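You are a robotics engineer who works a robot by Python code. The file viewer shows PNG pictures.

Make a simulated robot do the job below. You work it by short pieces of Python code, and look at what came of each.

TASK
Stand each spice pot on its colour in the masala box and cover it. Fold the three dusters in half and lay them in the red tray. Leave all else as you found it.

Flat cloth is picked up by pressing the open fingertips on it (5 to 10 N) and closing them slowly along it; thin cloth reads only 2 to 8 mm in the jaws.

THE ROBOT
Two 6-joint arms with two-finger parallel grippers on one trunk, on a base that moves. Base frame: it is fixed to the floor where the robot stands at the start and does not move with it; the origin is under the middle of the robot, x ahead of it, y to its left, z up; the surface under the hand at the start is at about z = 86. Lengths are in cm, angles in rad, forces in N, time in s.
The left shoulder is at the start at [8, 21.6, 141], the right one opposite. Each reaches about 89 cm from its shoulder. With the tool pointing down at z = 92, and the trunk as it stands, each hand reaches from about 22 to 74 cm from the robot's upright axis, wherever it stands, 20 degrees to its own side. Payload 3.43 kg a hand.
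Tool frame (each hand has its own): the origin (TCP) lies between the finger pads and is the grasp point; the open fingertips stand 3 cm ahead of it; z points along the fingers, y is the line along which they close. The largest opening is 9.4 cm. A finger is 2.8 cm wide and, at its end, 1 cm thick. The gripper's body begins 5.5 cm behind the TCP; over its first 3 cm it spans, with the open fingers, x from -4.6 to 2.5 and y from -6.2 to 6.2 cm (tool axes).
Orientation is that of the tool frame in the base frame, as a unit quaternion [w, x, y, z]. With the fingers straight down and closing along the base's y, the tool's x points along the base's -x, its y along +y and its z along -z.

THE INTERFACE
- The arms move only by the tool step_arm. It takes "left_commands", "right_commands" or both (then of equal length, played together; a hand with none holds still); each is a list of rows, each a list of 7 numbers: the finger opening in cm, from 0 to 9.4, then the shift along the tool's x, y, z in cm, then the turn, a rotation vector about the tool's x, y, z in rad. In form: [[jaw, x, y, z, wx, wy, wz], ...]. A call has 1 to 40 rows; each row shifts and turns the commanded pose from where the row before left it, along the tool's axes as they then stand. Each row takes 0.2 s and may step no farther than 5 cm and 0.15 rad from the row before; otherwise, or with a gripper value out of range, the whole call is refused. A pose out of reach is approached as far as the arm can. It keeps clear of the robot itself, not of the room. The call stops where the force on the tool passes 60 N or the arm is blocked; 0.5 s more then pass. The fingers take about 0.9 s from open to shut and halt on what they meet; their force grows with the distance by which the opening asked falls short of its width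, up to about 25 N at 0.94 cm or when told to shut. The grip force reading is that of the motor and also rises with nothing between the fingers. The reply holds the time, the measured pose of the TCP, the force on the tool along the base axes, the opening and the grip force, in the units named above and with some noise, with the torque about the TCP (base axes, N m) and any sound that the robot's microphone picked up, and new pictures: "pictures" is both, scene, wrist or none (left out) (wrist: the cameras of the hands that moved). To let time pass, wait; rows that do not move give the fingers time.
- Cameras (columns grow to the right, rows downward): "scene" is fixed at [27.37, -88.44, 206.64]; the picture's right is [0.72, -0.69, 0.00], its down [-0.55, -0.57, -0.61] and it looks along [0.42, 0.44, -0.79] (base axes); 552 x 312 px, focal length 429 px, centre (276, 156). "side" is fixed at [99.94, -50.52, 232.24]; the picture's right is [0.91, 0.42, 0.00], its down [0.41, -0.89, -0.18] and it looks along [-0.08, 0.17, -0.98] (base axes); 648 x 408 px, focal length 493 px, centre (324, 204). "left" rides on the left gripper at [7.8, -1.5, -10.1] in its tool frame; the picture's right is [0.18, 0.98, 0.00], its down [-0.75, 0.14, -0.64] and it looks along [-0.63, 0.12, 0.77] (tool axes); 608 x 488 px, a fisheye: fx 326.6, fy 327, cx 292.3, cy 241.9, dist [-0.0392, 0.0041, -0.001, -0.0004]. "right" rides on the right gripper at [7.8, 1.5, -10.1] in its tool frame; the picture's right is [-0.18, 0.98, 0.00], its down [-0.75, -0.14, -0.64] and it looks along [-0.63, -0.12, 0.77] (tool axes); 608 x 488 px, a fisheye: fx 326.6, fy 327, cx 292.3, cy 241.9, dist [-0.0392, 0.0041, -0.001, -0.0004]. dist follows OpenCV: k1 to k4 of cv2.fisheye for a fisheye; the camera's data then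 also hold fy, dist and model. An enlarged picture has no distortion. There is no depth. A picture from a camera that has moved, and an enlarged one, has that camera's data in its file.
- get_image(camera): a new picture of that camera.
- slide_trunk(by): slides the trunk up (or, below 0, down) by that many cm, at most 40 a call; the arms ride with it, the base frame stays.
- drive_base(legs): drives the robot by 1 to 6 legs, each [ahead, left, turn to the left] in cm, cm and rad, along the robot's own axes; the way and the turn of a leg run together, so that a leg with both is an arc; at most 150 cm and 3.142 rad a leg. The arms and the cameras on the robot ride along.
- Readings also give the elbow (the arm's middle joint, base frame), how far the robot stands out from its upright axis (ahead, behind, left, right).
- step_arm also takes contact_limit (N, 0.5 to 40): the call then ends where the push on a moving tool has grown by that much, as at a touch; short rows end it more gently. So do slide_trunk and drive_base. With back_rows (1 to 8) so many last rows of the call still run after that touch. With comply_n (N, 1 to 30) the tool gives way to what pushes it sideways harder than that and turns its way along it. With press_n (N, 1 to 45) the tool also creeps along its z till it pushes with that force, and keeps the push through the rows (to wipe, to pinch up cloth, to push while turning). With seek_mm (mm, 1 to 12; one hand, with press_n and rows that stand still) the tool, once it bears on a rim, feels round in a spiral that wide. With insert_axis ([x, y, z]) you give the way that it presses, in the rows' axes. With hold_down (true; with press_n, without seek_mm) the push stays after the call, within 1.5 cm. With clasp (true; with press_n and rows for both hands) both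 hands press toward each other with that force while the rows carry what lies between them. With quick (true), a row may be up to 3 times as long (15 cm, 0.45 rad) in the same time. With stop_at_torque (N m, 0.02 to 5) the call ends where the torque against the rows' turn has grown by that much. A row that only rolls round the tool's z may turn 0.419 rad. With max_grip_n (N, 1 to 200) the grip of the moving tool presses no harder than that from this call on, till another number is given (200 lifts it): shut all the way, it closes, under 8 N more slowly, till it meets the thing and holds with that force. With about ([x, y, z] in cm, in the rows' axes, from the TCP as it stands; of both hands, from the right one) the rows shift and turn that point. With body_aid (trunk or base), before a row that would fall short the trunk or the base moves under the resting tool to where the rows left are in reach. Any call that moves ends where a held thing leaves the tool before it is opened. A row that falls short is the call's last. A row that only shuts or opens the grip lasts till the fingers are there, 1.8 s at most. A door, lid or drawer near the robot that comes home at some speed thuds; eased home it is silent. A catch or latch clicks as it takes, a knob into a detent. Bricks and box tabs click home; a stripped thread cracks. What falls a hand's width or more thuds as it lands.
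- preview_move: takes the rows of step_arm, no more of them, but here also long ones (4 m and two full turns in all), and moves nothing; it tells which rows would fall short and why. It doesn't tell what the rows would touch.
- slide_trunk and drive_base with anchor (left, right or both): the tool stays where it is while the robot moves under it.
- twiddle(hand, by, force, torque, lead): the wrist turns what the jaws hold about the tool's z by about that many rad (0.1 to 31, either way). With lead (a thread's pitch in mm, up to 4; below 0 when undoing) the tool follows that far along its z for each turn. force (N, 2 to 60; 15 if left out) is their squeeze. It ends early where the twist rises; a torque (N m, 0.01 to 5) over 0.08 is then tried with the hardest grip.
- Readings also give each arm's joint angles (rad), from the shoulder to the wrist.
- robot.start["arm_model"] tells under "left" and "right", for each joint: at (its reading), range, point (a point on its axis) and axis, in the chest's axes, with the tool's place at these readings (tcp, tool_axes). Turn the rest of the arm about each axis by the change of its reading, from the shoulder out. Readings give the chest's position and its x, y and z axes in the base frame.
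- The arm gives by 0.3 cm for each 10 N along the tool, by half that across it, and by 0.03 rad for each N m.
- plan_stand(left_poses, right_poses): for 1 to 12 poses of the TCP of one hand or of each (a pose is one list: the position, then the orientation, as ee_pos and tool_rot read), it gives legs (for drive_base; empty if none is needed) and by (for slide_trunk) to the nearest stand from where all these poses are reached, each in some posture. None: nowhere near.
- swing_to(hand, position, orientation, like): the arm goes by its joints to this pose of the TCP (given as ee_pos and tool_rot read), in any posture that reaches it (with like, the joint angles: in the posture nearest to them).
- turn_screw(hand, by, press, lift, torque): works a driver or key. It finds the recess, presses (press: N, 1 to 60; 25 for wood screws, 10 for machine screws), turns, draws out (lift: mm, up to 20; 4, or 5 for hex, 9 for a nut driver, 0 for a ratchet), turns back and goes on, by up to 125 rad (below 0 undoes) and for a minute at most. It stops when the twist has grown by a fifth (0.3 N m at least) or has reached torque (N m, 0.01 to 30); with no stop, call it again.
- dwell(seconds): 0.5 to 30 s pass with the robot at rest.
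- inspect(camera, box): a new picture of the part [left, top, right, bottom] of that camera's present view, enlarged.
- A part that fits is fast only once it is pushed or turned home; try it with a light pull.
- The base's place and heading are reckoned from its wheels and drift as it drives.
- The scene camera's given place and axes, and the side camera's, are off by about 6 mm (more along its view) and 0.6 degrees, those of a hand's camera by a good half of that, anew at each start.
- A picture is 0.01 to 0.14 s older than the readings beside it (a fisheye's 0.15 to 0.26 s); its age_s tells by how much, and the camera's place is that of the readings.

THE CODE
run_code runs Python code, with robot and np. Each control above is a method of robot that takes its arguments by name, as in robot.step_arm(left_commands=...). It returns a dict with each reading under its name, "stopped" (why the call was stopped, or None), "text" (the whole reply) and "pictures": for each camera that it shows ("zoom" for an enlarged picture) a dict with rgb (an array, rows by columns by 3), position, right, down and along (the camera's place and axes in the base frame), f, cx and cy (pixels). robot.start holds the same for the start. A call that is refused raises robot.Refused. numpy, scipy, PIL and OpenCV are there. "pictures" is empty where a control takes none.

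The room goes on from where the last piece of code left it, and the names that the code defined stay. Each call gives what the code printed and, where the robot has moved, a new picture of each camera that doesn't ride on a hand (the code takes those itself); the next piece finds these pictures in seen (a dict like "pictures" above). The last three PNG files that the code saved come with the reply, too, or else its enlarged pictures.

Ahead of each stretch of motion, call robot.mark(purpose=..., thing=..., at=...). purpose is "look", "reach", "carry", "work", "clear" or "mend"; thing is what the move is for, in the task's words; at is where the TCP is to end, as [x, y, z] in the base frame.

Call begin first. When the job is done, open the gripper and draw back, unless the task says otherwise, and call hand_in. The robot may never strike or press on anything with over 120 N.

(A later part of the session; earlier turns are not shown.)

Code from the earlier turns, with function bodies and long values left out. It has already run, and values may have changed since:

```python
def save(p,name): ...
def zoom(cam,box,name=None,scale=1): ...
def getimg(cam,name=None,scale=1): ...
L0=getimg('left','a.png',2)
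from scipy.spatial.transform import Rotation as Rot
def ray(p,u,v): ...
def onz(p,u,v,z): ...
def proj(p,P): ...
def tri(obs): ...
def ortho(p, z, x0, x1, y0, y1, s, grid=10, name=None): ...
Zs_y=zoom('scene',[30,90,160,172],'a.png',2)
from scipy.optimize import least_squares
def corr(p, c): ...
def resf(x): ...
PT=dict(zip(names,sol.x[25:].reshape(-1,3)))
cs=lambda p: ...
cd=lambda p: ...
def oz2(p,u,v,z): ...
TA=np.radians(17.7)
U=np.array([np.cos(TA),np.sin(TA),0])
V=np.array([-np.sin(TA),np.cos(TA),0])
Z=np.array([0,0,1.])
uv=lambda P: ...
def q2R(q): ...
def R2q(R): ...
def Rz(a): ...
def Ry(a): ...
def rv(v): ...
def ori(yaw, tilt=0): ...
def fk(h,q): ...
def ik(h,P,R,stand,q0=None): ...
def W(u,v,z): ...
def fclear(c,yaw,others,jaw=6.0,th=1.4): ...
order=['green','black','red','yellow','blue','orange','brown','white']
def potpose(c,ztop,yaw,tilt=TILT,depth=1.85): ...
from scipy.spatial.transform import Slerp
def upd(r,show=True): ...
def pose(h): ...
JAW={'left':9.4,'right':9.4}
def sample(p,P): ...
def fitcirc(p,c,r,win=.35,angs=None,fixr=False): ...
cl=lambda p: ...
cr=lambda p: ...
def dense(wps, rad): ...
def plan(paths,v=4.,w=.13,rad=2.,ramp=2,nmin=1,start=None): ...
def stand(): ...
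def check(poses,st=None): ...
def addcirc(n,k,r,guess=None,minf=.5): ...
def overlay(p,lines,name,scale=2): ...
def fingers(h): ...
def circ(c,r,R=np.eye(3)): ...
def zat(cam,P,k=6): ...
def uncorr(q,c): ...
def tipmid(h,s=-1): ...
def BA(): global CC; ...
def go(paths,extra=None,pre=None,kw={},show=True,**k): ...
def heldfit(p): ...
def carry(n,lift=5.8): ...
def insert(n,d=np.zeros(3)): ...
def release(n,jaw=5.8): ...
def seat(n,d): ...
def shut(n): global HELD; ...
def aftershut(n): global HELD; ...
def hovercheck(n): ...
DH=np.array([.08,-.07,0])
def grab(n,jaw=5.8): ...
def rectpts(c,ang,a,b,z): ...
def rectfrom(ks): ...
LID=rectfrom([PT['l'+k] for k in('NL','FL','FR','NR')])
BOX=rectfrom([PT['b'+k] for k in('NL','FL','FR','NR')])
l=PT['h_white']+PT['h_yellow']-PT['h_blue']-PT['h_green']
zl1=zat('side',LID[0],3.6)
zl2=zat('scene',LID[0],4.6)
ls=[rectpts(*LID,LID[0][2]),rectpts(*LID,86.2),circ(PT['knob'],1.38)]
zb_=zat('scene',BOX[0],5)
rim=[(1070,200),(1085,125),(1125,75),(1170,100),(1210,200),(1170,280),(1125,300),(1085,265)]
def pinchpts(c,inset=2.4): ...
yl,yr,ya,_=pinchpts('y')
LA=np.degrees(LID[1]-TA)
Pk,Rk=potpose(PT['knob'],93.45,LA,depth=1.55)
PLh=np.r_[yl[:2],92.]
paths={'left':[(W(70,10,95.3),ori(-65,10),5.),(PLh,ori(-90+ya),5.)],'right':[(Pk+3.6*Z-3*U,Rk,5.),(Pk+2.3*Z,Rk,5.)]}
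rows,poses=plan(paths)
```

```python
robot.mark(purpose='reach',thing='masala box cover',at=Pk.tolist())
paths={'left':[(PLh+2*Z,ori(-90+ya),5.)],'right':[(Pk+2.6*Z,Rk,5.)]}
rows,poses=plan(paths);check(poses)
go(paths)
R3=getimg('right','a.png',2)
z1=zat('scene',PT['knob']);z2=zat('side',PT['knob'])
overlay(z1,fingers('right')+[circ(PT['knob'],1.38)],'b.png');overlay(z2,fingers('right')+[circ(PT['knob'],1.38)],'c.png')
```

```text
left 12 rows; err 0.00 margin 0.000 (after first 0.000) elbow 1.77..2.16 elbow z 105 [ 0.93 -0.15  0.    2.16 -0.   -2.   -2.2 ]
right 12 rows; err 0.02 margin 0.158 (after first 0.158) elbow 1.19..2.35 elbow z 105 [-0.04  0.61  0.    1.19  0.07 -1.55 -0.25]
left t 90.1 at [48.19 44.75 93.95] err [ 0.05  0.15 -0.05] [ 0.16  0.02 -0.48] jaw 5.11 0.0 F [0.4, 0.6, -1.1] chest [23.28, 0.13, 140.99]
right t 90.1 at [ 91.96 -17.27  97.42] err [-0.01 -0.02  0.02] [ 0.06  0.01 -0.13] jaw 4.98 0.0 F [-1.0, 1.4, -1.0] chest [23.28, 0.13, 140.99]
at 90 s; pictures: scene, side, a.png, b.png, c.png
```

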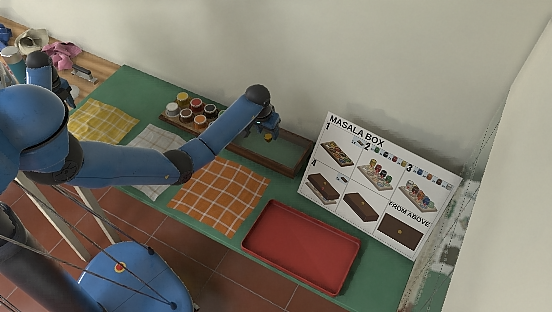

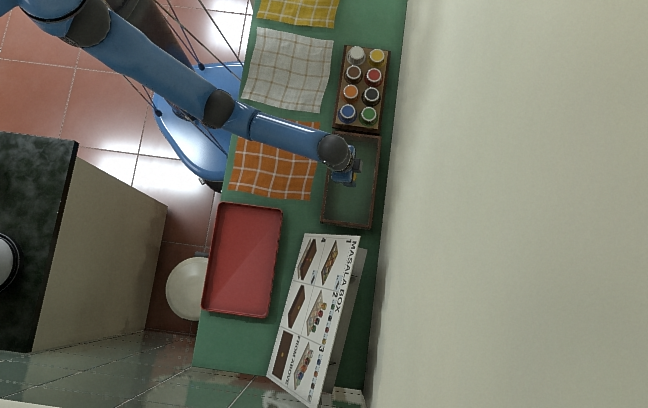

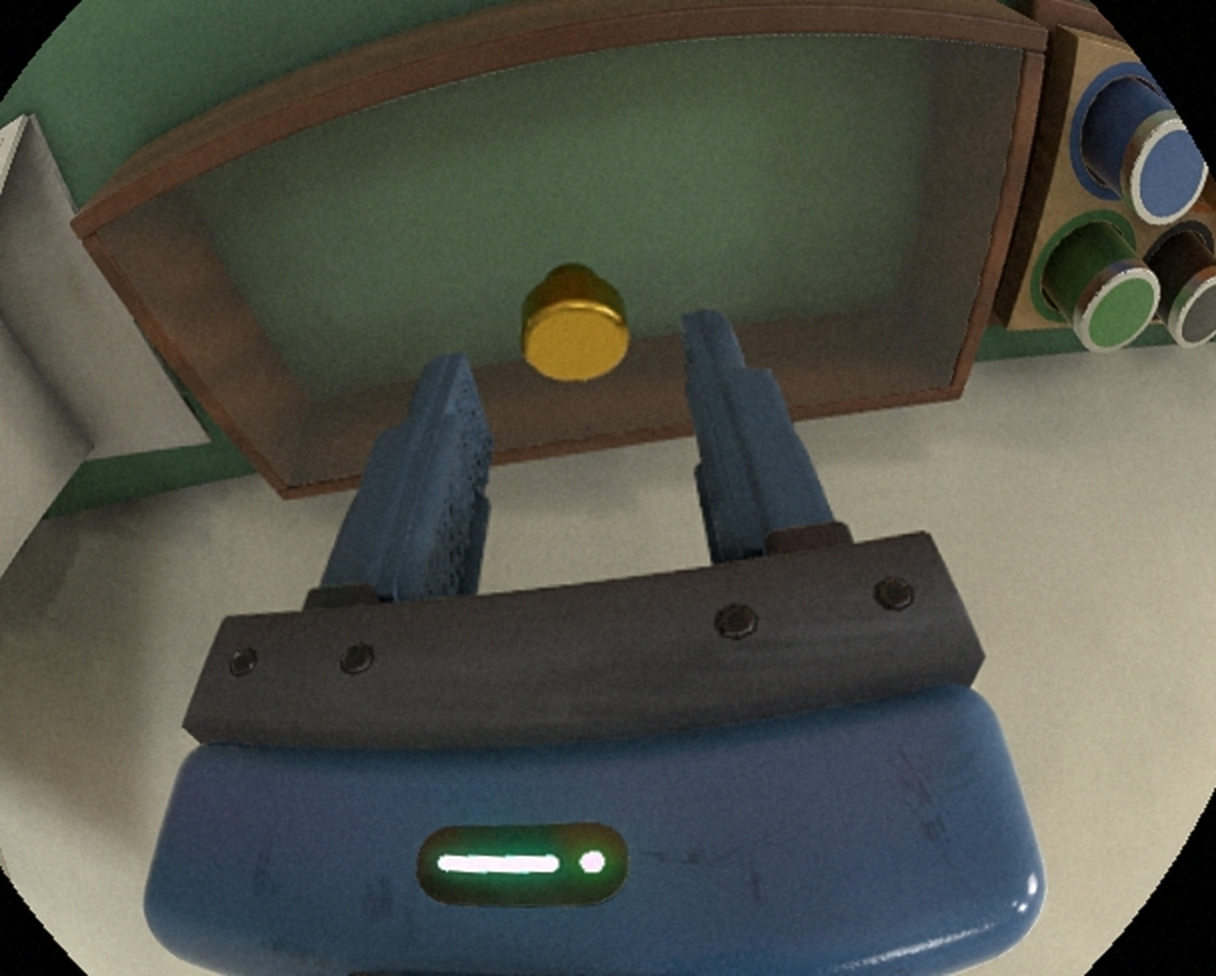

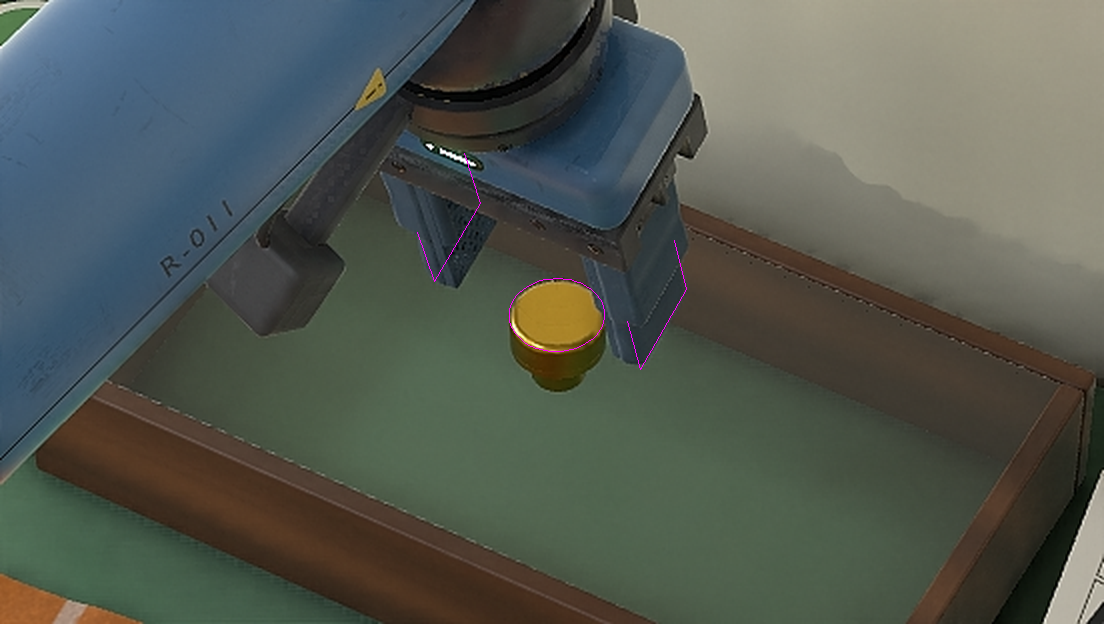

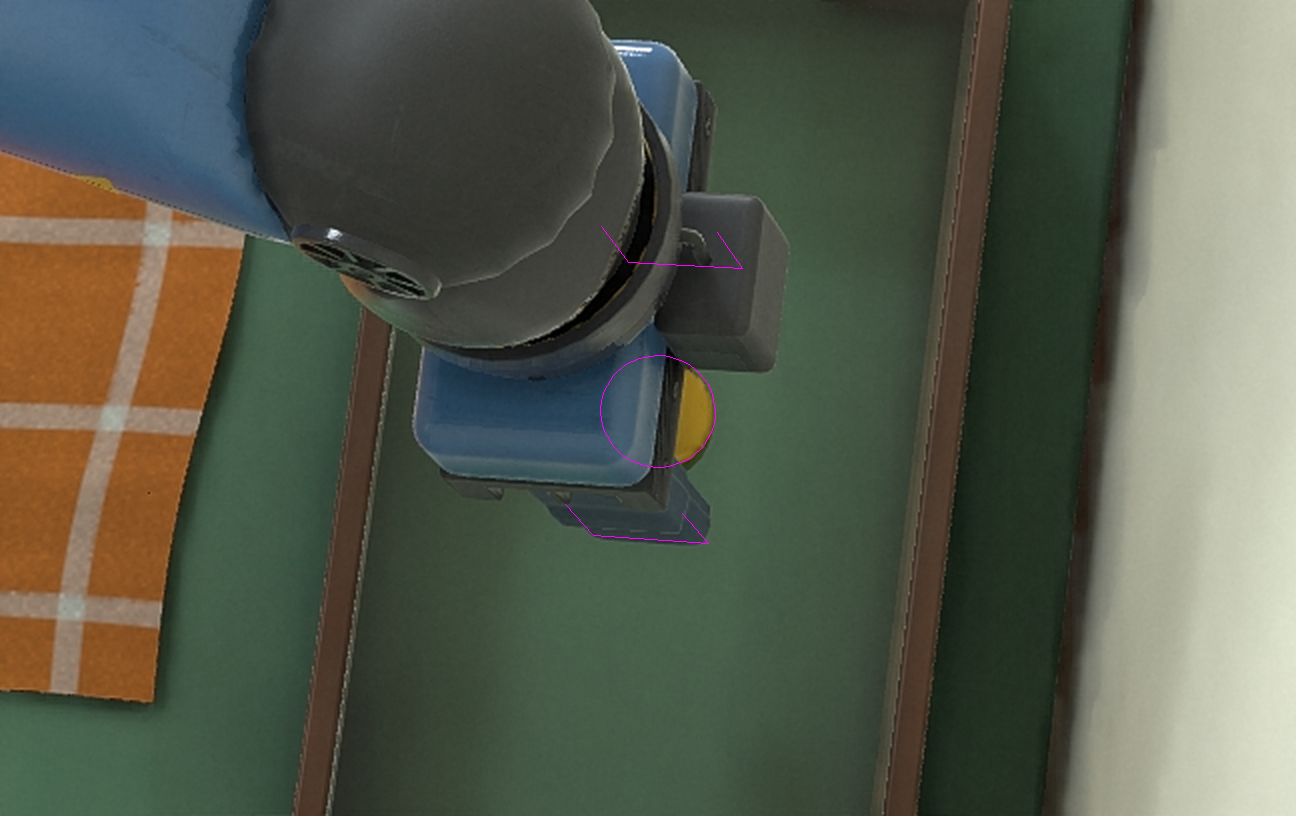

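```python
Pk,Rk=potpose(PT['knob'],93.45,LA,depth=1.65)
go({'right':[(Pk,Rk,5.)]},v=.9,ramp=0)
r=upd(robot.step_arm(right_commands=[[0,0,0,0,0,0,0]],max_grip_n=200));JAW['right']=0
R4=getimg('right')
ls=[rectpts(*LID,LID[0][2]),circ(PT['knob'],1.38)]
def dens(L,n=30):
    L=np.array(L);return np.concatenate([np.linspace(a,b,n) for a,b in zip(L[:-1],L[1:])])
overlay(cr(R4),[dens(ls[0]),ls[1]],'a.png')
overlay(zat('side',LID[0],3.6),ls,'b.png')
```

```text
right t 91.3 at [ 92.01 -17.22  94.69] err [ 0.03  0.03 -0.01] [ 0.06  0.01 -0.13] jaw 4.98 0.2 F [2.0, 0.4, 0.4] chest [23.29, 0.13, 140.99]
time_s: 92.9 | left_ee_pos: [48.24, 44.74, 93.95] | left_wrist_force: [0.3, 0.6, -1.0] | left_mean force: [0.44, 0.76, -1.0] | left_torque: [-0.28, 0.11, 0.15] | left_grip_width: 5.11 | left_gripper_force: 0.1 | left_joint angles: [0.93, -0.152, 0.0, 2.152, -0.003, -2.0, -2.208] | right_ee_pos: [92.0, -17.15, 94.64] | right_wrist_force: [0.1, 1.6, -0.6] | right_mean force: [0.5, 0.74, -0.5] | right_torque: [-0.18, -0.16, -0.05] | right_grip_width: 2.72 | right_gripper_force: 25.3 | right_joint angles: [-0.045, 0.607, 0.0, 1.117, 0.068, -1.471, -0.258] | right joints allow a turn about the tool's z of: [3.142, -2.618] | trunk travel left (down, up): [-74.2, 9.8] | robot x, y, heading: [22.92, -0.17, 0.004] | chest position: [23.34, 0.13, 140.98]
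at 93 s; pictures: scene, side, a.png, b.png
```

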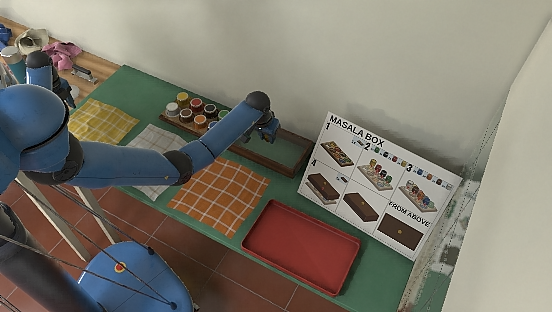

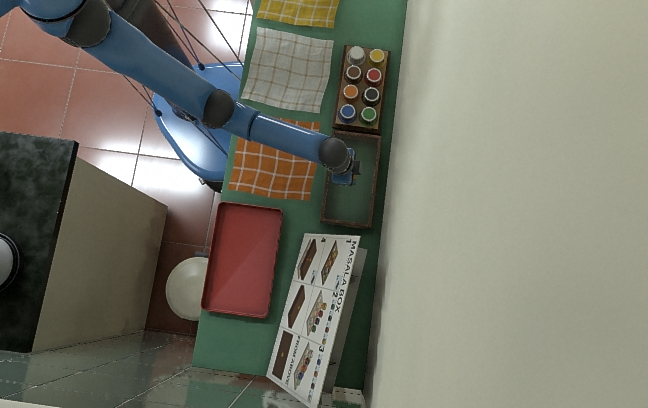

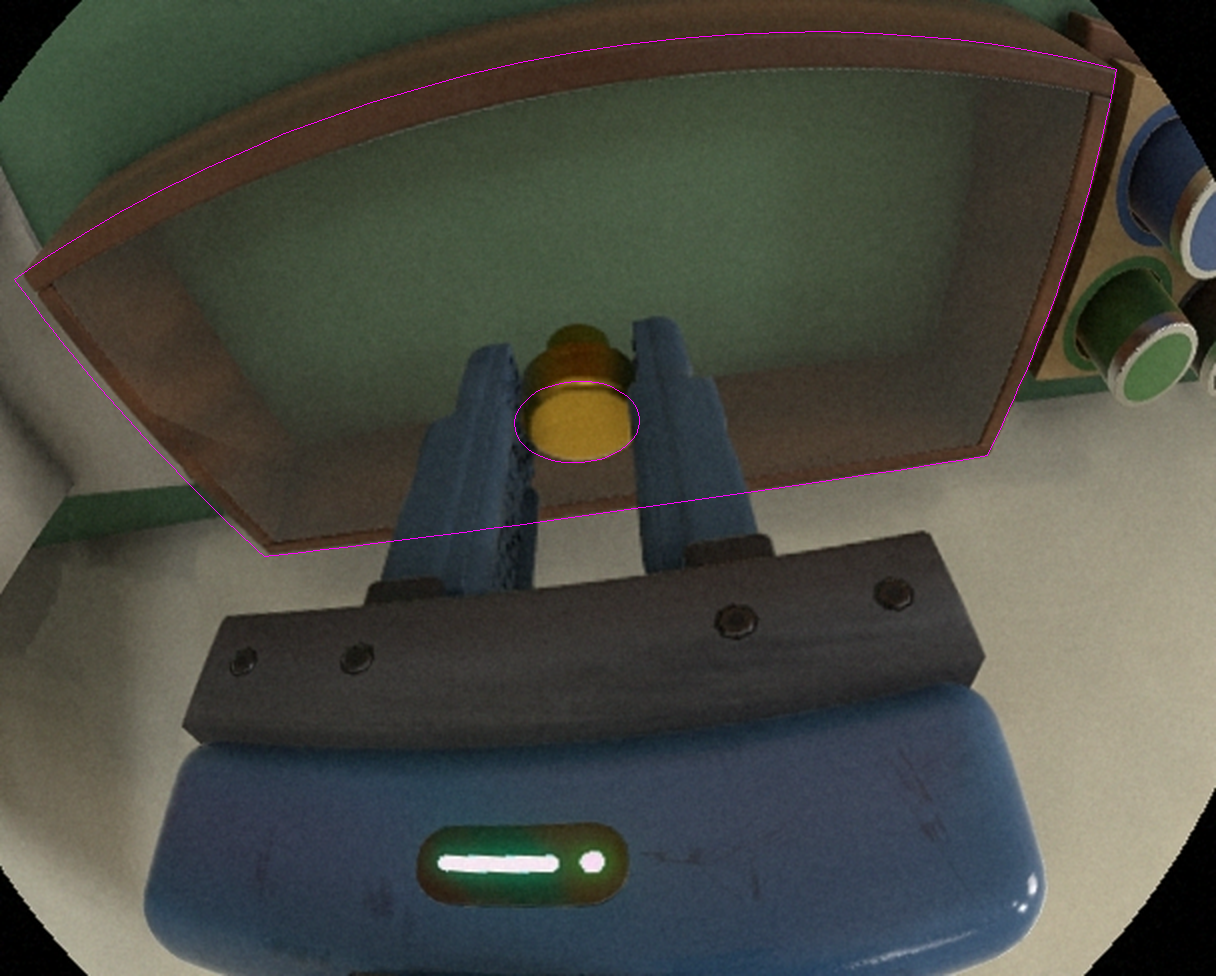

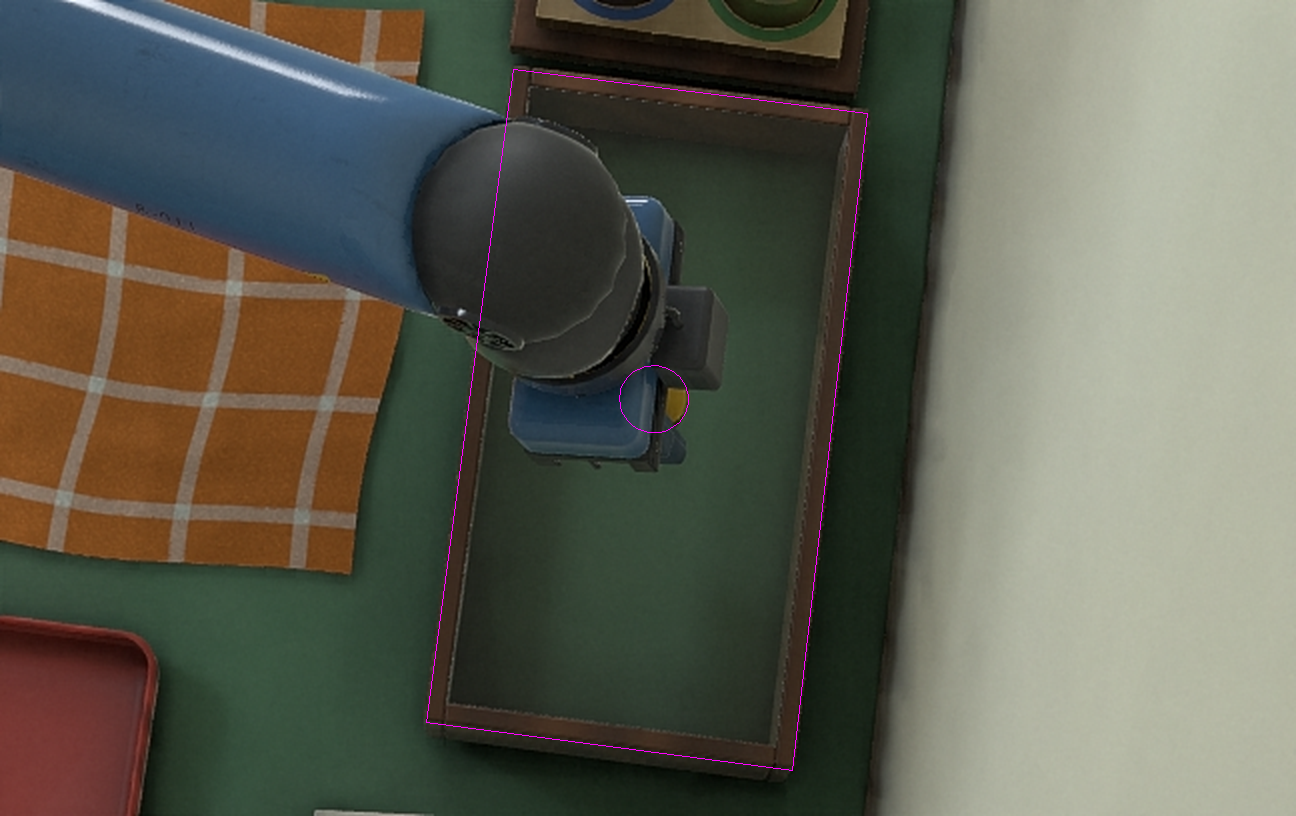

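```python
P,R=pose('right'); LC=R.T@(LID[0]+.12*V-P); LR=R.T@Rz(LID[1]); LH=4.85
BC=np.array([83.51,11.31,0]);BAng=np.radians(16.33)
def lidpose(zbot,d=np.zeros(3),da=0):
    Rt=Rz(BAng+da)@LR.T; return BC+d+(zbot+LH)*Z-Rt@LC,Rt
def lidlines():
    P,R=pose('right');c=P+R@LC;M=R@LR
    return [[c+M@np.array([s*LID[2]/2,t*LID[3]/2,z]) for s,t in((-1,1),(1,1),(1,-1),(-1,-1),(-1,1))] for z in(0,-LH)]
Pt,Rt=lidpose(87.4)
robot.mark(purpose='carry',thing='masala box cover',at=Pt.tolist())
paths={'right':[(P+7.3*Z,R,0),(lidpose(93.4)[0],Rt,0),(lidpose(92.2)[0],Rt,0)]}
check(plan(paths,v=2.4,ramp=3,rad=1.5)[1])
go(paths,v=2.4,ramp=3,rad=1.5)
R5=getimg('right');ls=lidlines()
overlay(cr(R5),[dens(ls[0])],'a.png')
zl1=zat('side',BC+94*Z,3.6);zl2=zat('scene',BC+92*Z,4.4)
overlay(zl1,ls,'b.png');overlay(zl2,ls,'c.png')
```

```text
right 19 rows; err 0.02 margin 0.300 (after first 0.300) elbow 1.11..1.38 elbow z 113 [-0.58  0.64  0.    1.24 -0.07 -1.63  0.28]
right t 97.0 at [ 83.14  11.22 100.6 ] err [ 0.1   0.05 -0.04] [-0.31  0.1  -0.35] jaw 2.72 25.4 F [-0.7, -0.3, -4.5] chest [23.33, 0.15, 140.99]
at 97 s; pictures: scene, side, a.png, b.png, c.png
```

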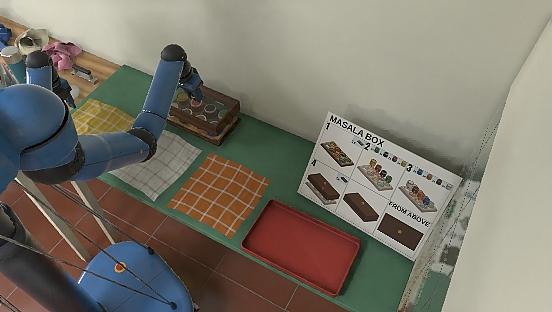

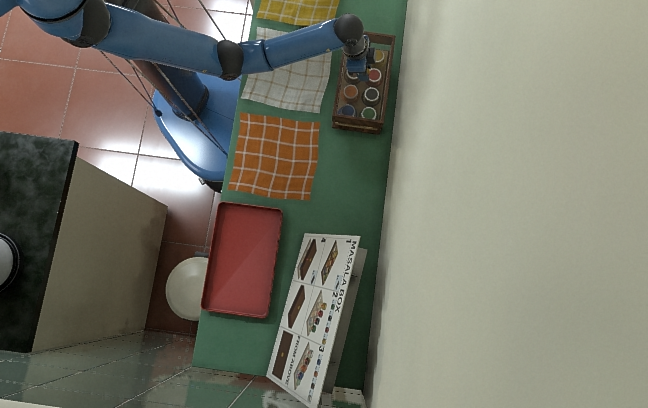

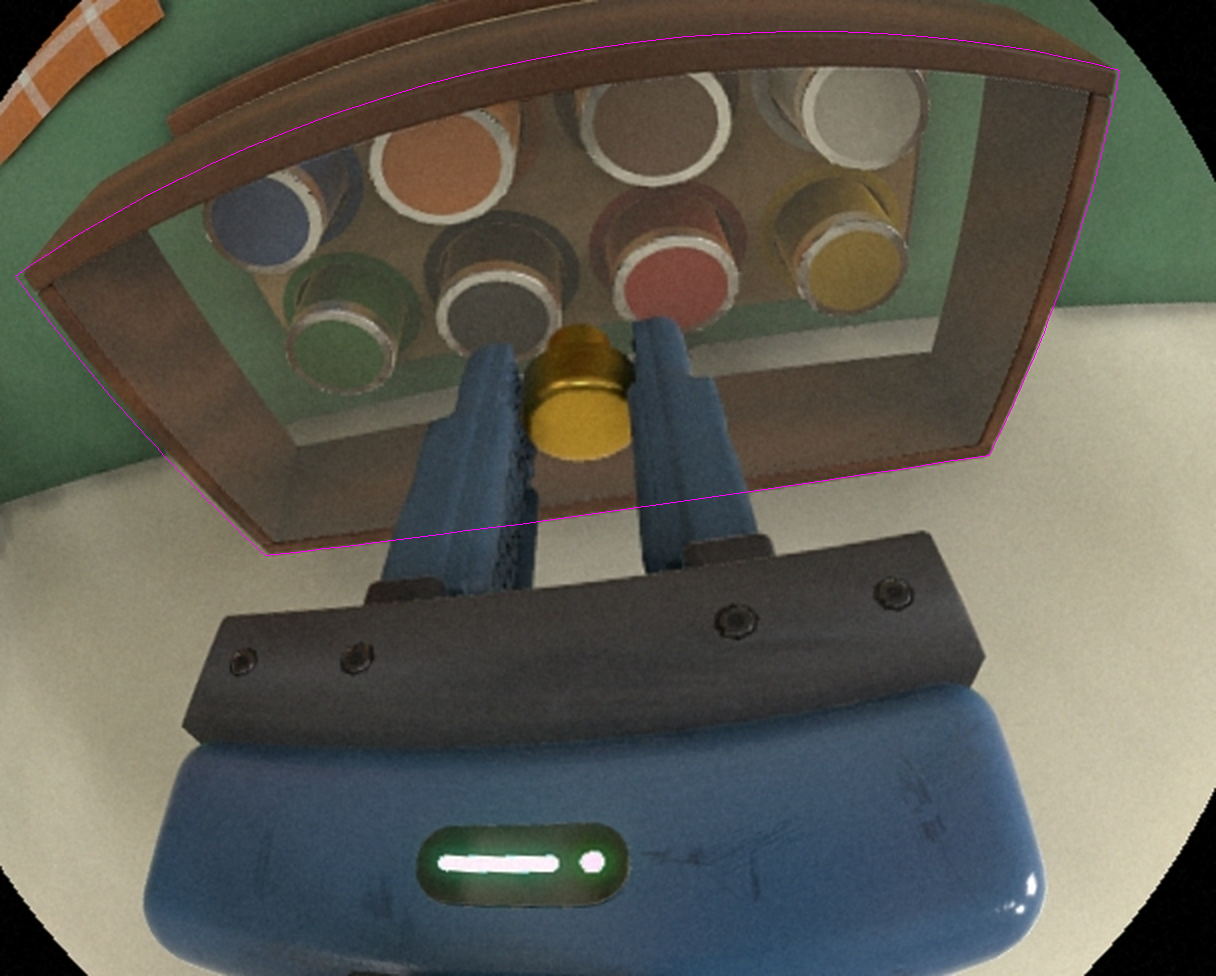

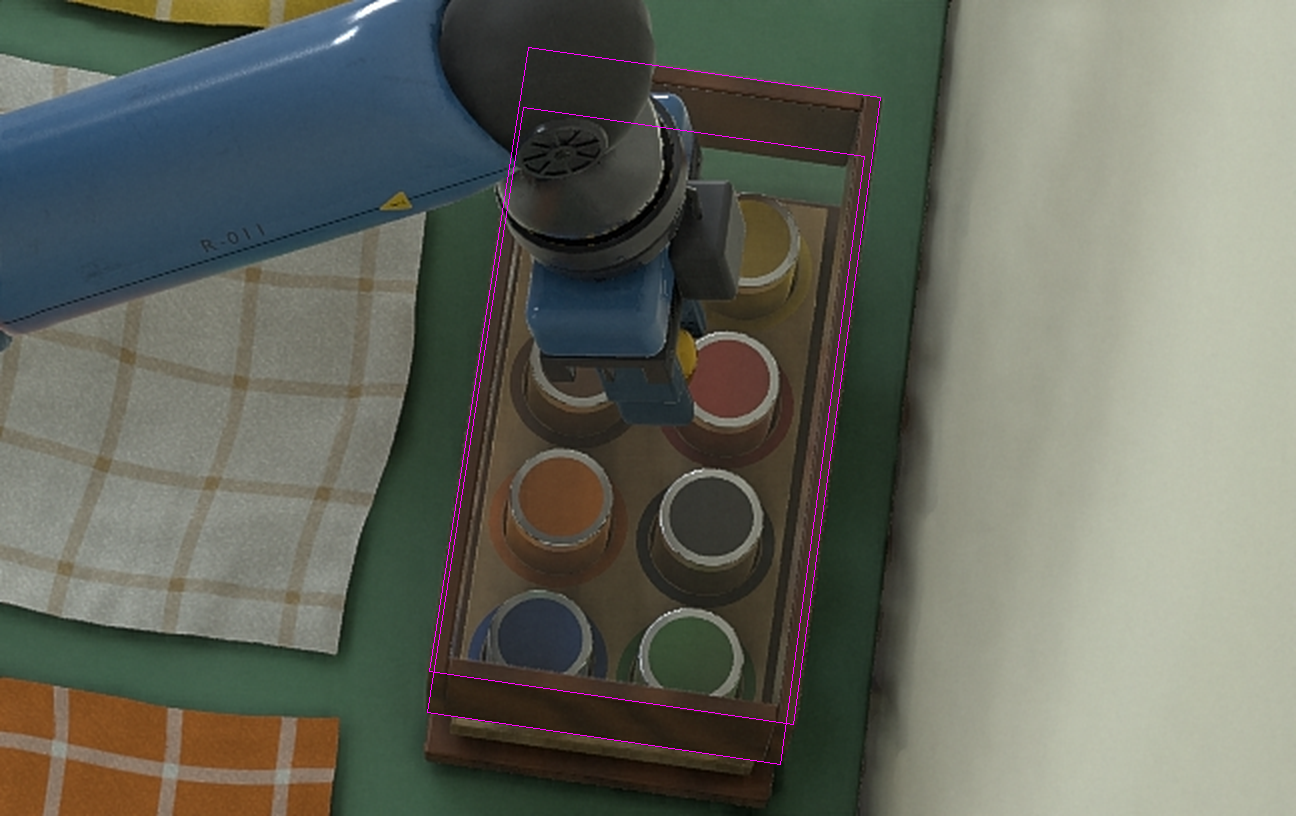

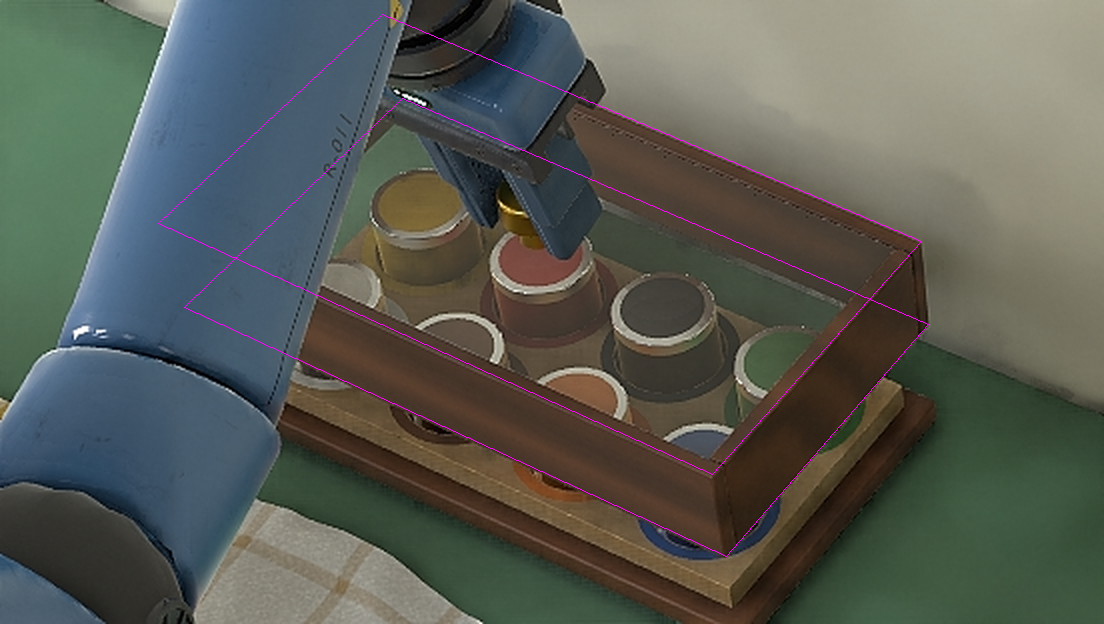

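```python
Pt,Rt=lidpose(89.3)
go({'right':[(Pt,Rt,0)]},v=.8,ramp=1)
ls=lidlines()
zl1=zat('side',BC+91*Z,3.6);zl2=zat('scene',BC+90*Z,4.6)
ideal=[rectpts(BC,BAng,LID[2],LID[3],ls[k][0][2]/2+ls[k][2][2]/2) for k in(0,1)]
overlay(zl1,ideal,'a.png');overlay(zl2,ideal,'b.png')
print(np.array(ls[1])-np.array(ideal[1]))
```

```text
right t 98.3 at [83.02 11.14 97.75] err [-0.02 -0.03  0.01] [ 0.14 -0.32  0.3 ] jaw 2.72 25.2 F [-0.9, 0.1, -3.7] chest [23.33, 0.16, 140.99]
[[-0.03 -0.07 -0.04]
 [-0.05  0.01  0.05]
 [ 0.09  0.05  0.04]
 [ 0.11 -0.03 -0.05]
 [-0.03 -0.07 -0.04]]
at 98 s; pictures: scene, side, a.png, b.png
```

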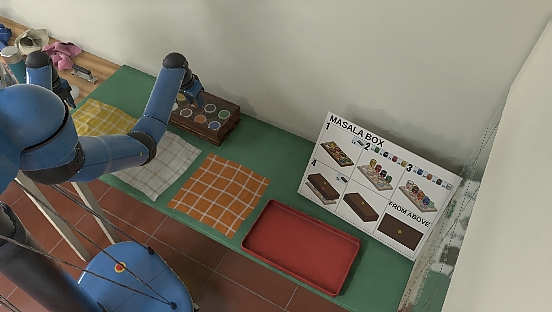

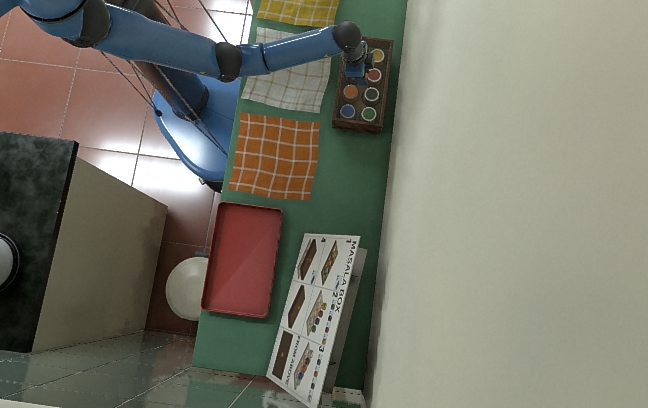

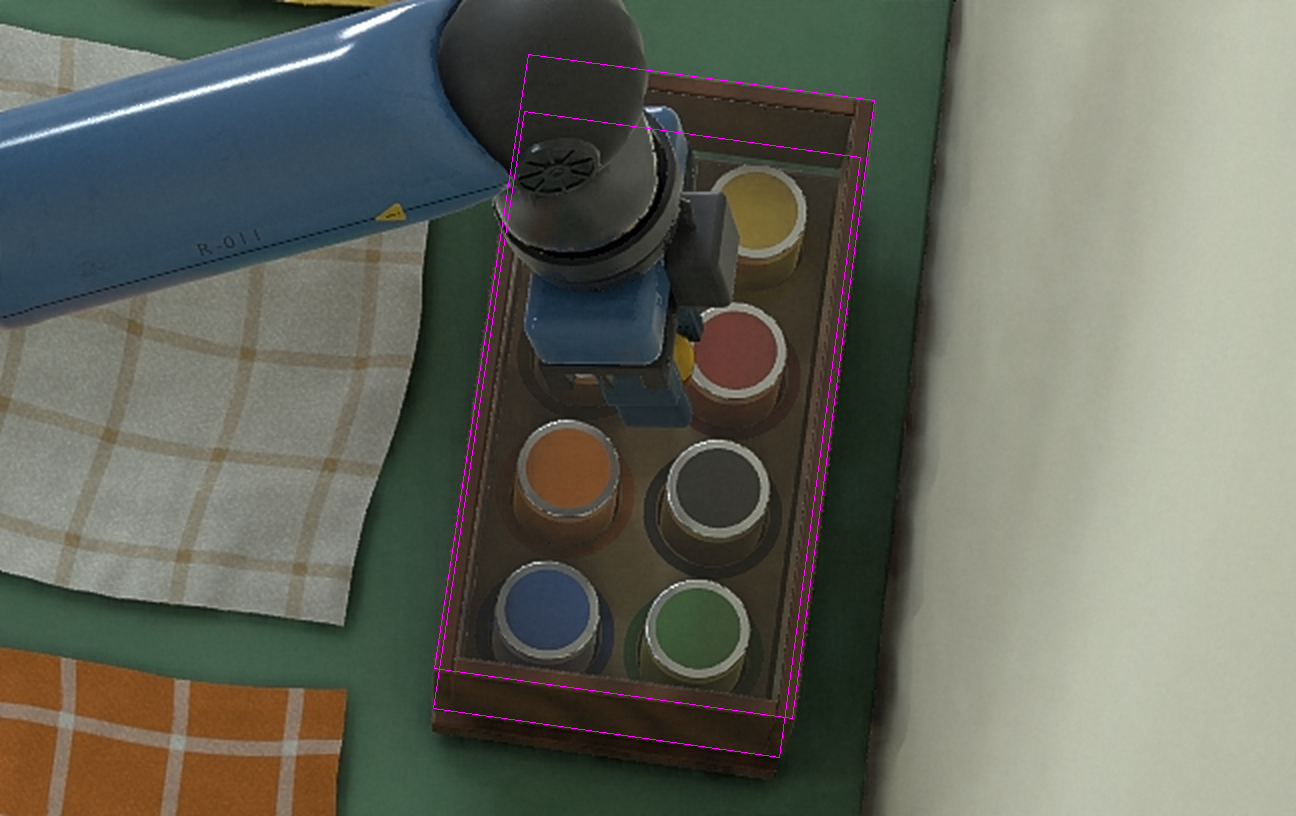

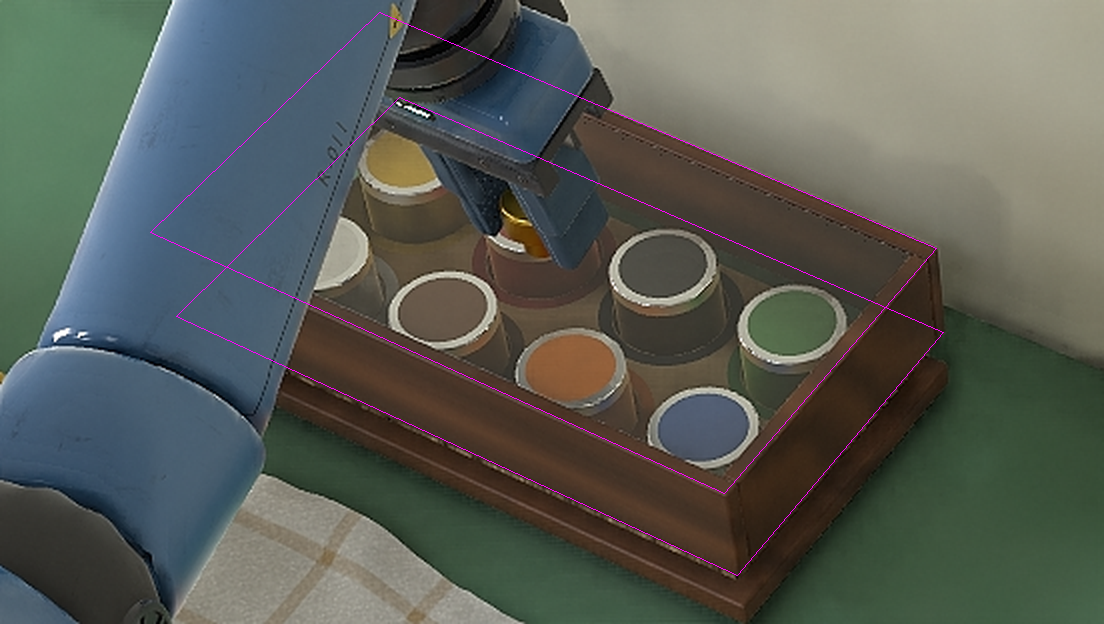

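```python
P,R=pose('right');Pt,Rt=lidpose(87.25)
Rm=Slerp([0,1],Rot.from_matrix([R,Rt]))(.5).as_matrix();Pt=BC+(87.25+LH)*Z-Rm@LC
go({'right':[(Pt,Rm,0)]},v=.45,ramp=0,kw=dict(contact_limit=10))
ls=lidlines();print(np.array(ls[1]))
R6=getimg('right');overlay(cr(R6),[dens(ls[0])],'a.png')
overlay(zat('scene',BC+90*Z,4.6),[],'b.png');overlay(zat('side',BC+90*Z,3.6),[],'c.png')
```

```text
right t 99.7 at [83.02 11.16 96.02] err [-0.01 -0.01  0.33] [ 0.21 -0.37  0.16] jaw 2.72 25.6 F [2.2, 0.2, 1.7] chest [23.2, 0.11, 141.0]
[[72.53 22.46 87.54]
 [86.7  26.69 87.69]
 [94.61  0.22 87.63]
 [80.44 -4.01 87.48]
 [72.53 22.46 87.54]]
at 100 s; pictures: scene, side, a.png, b.png, c.png
```

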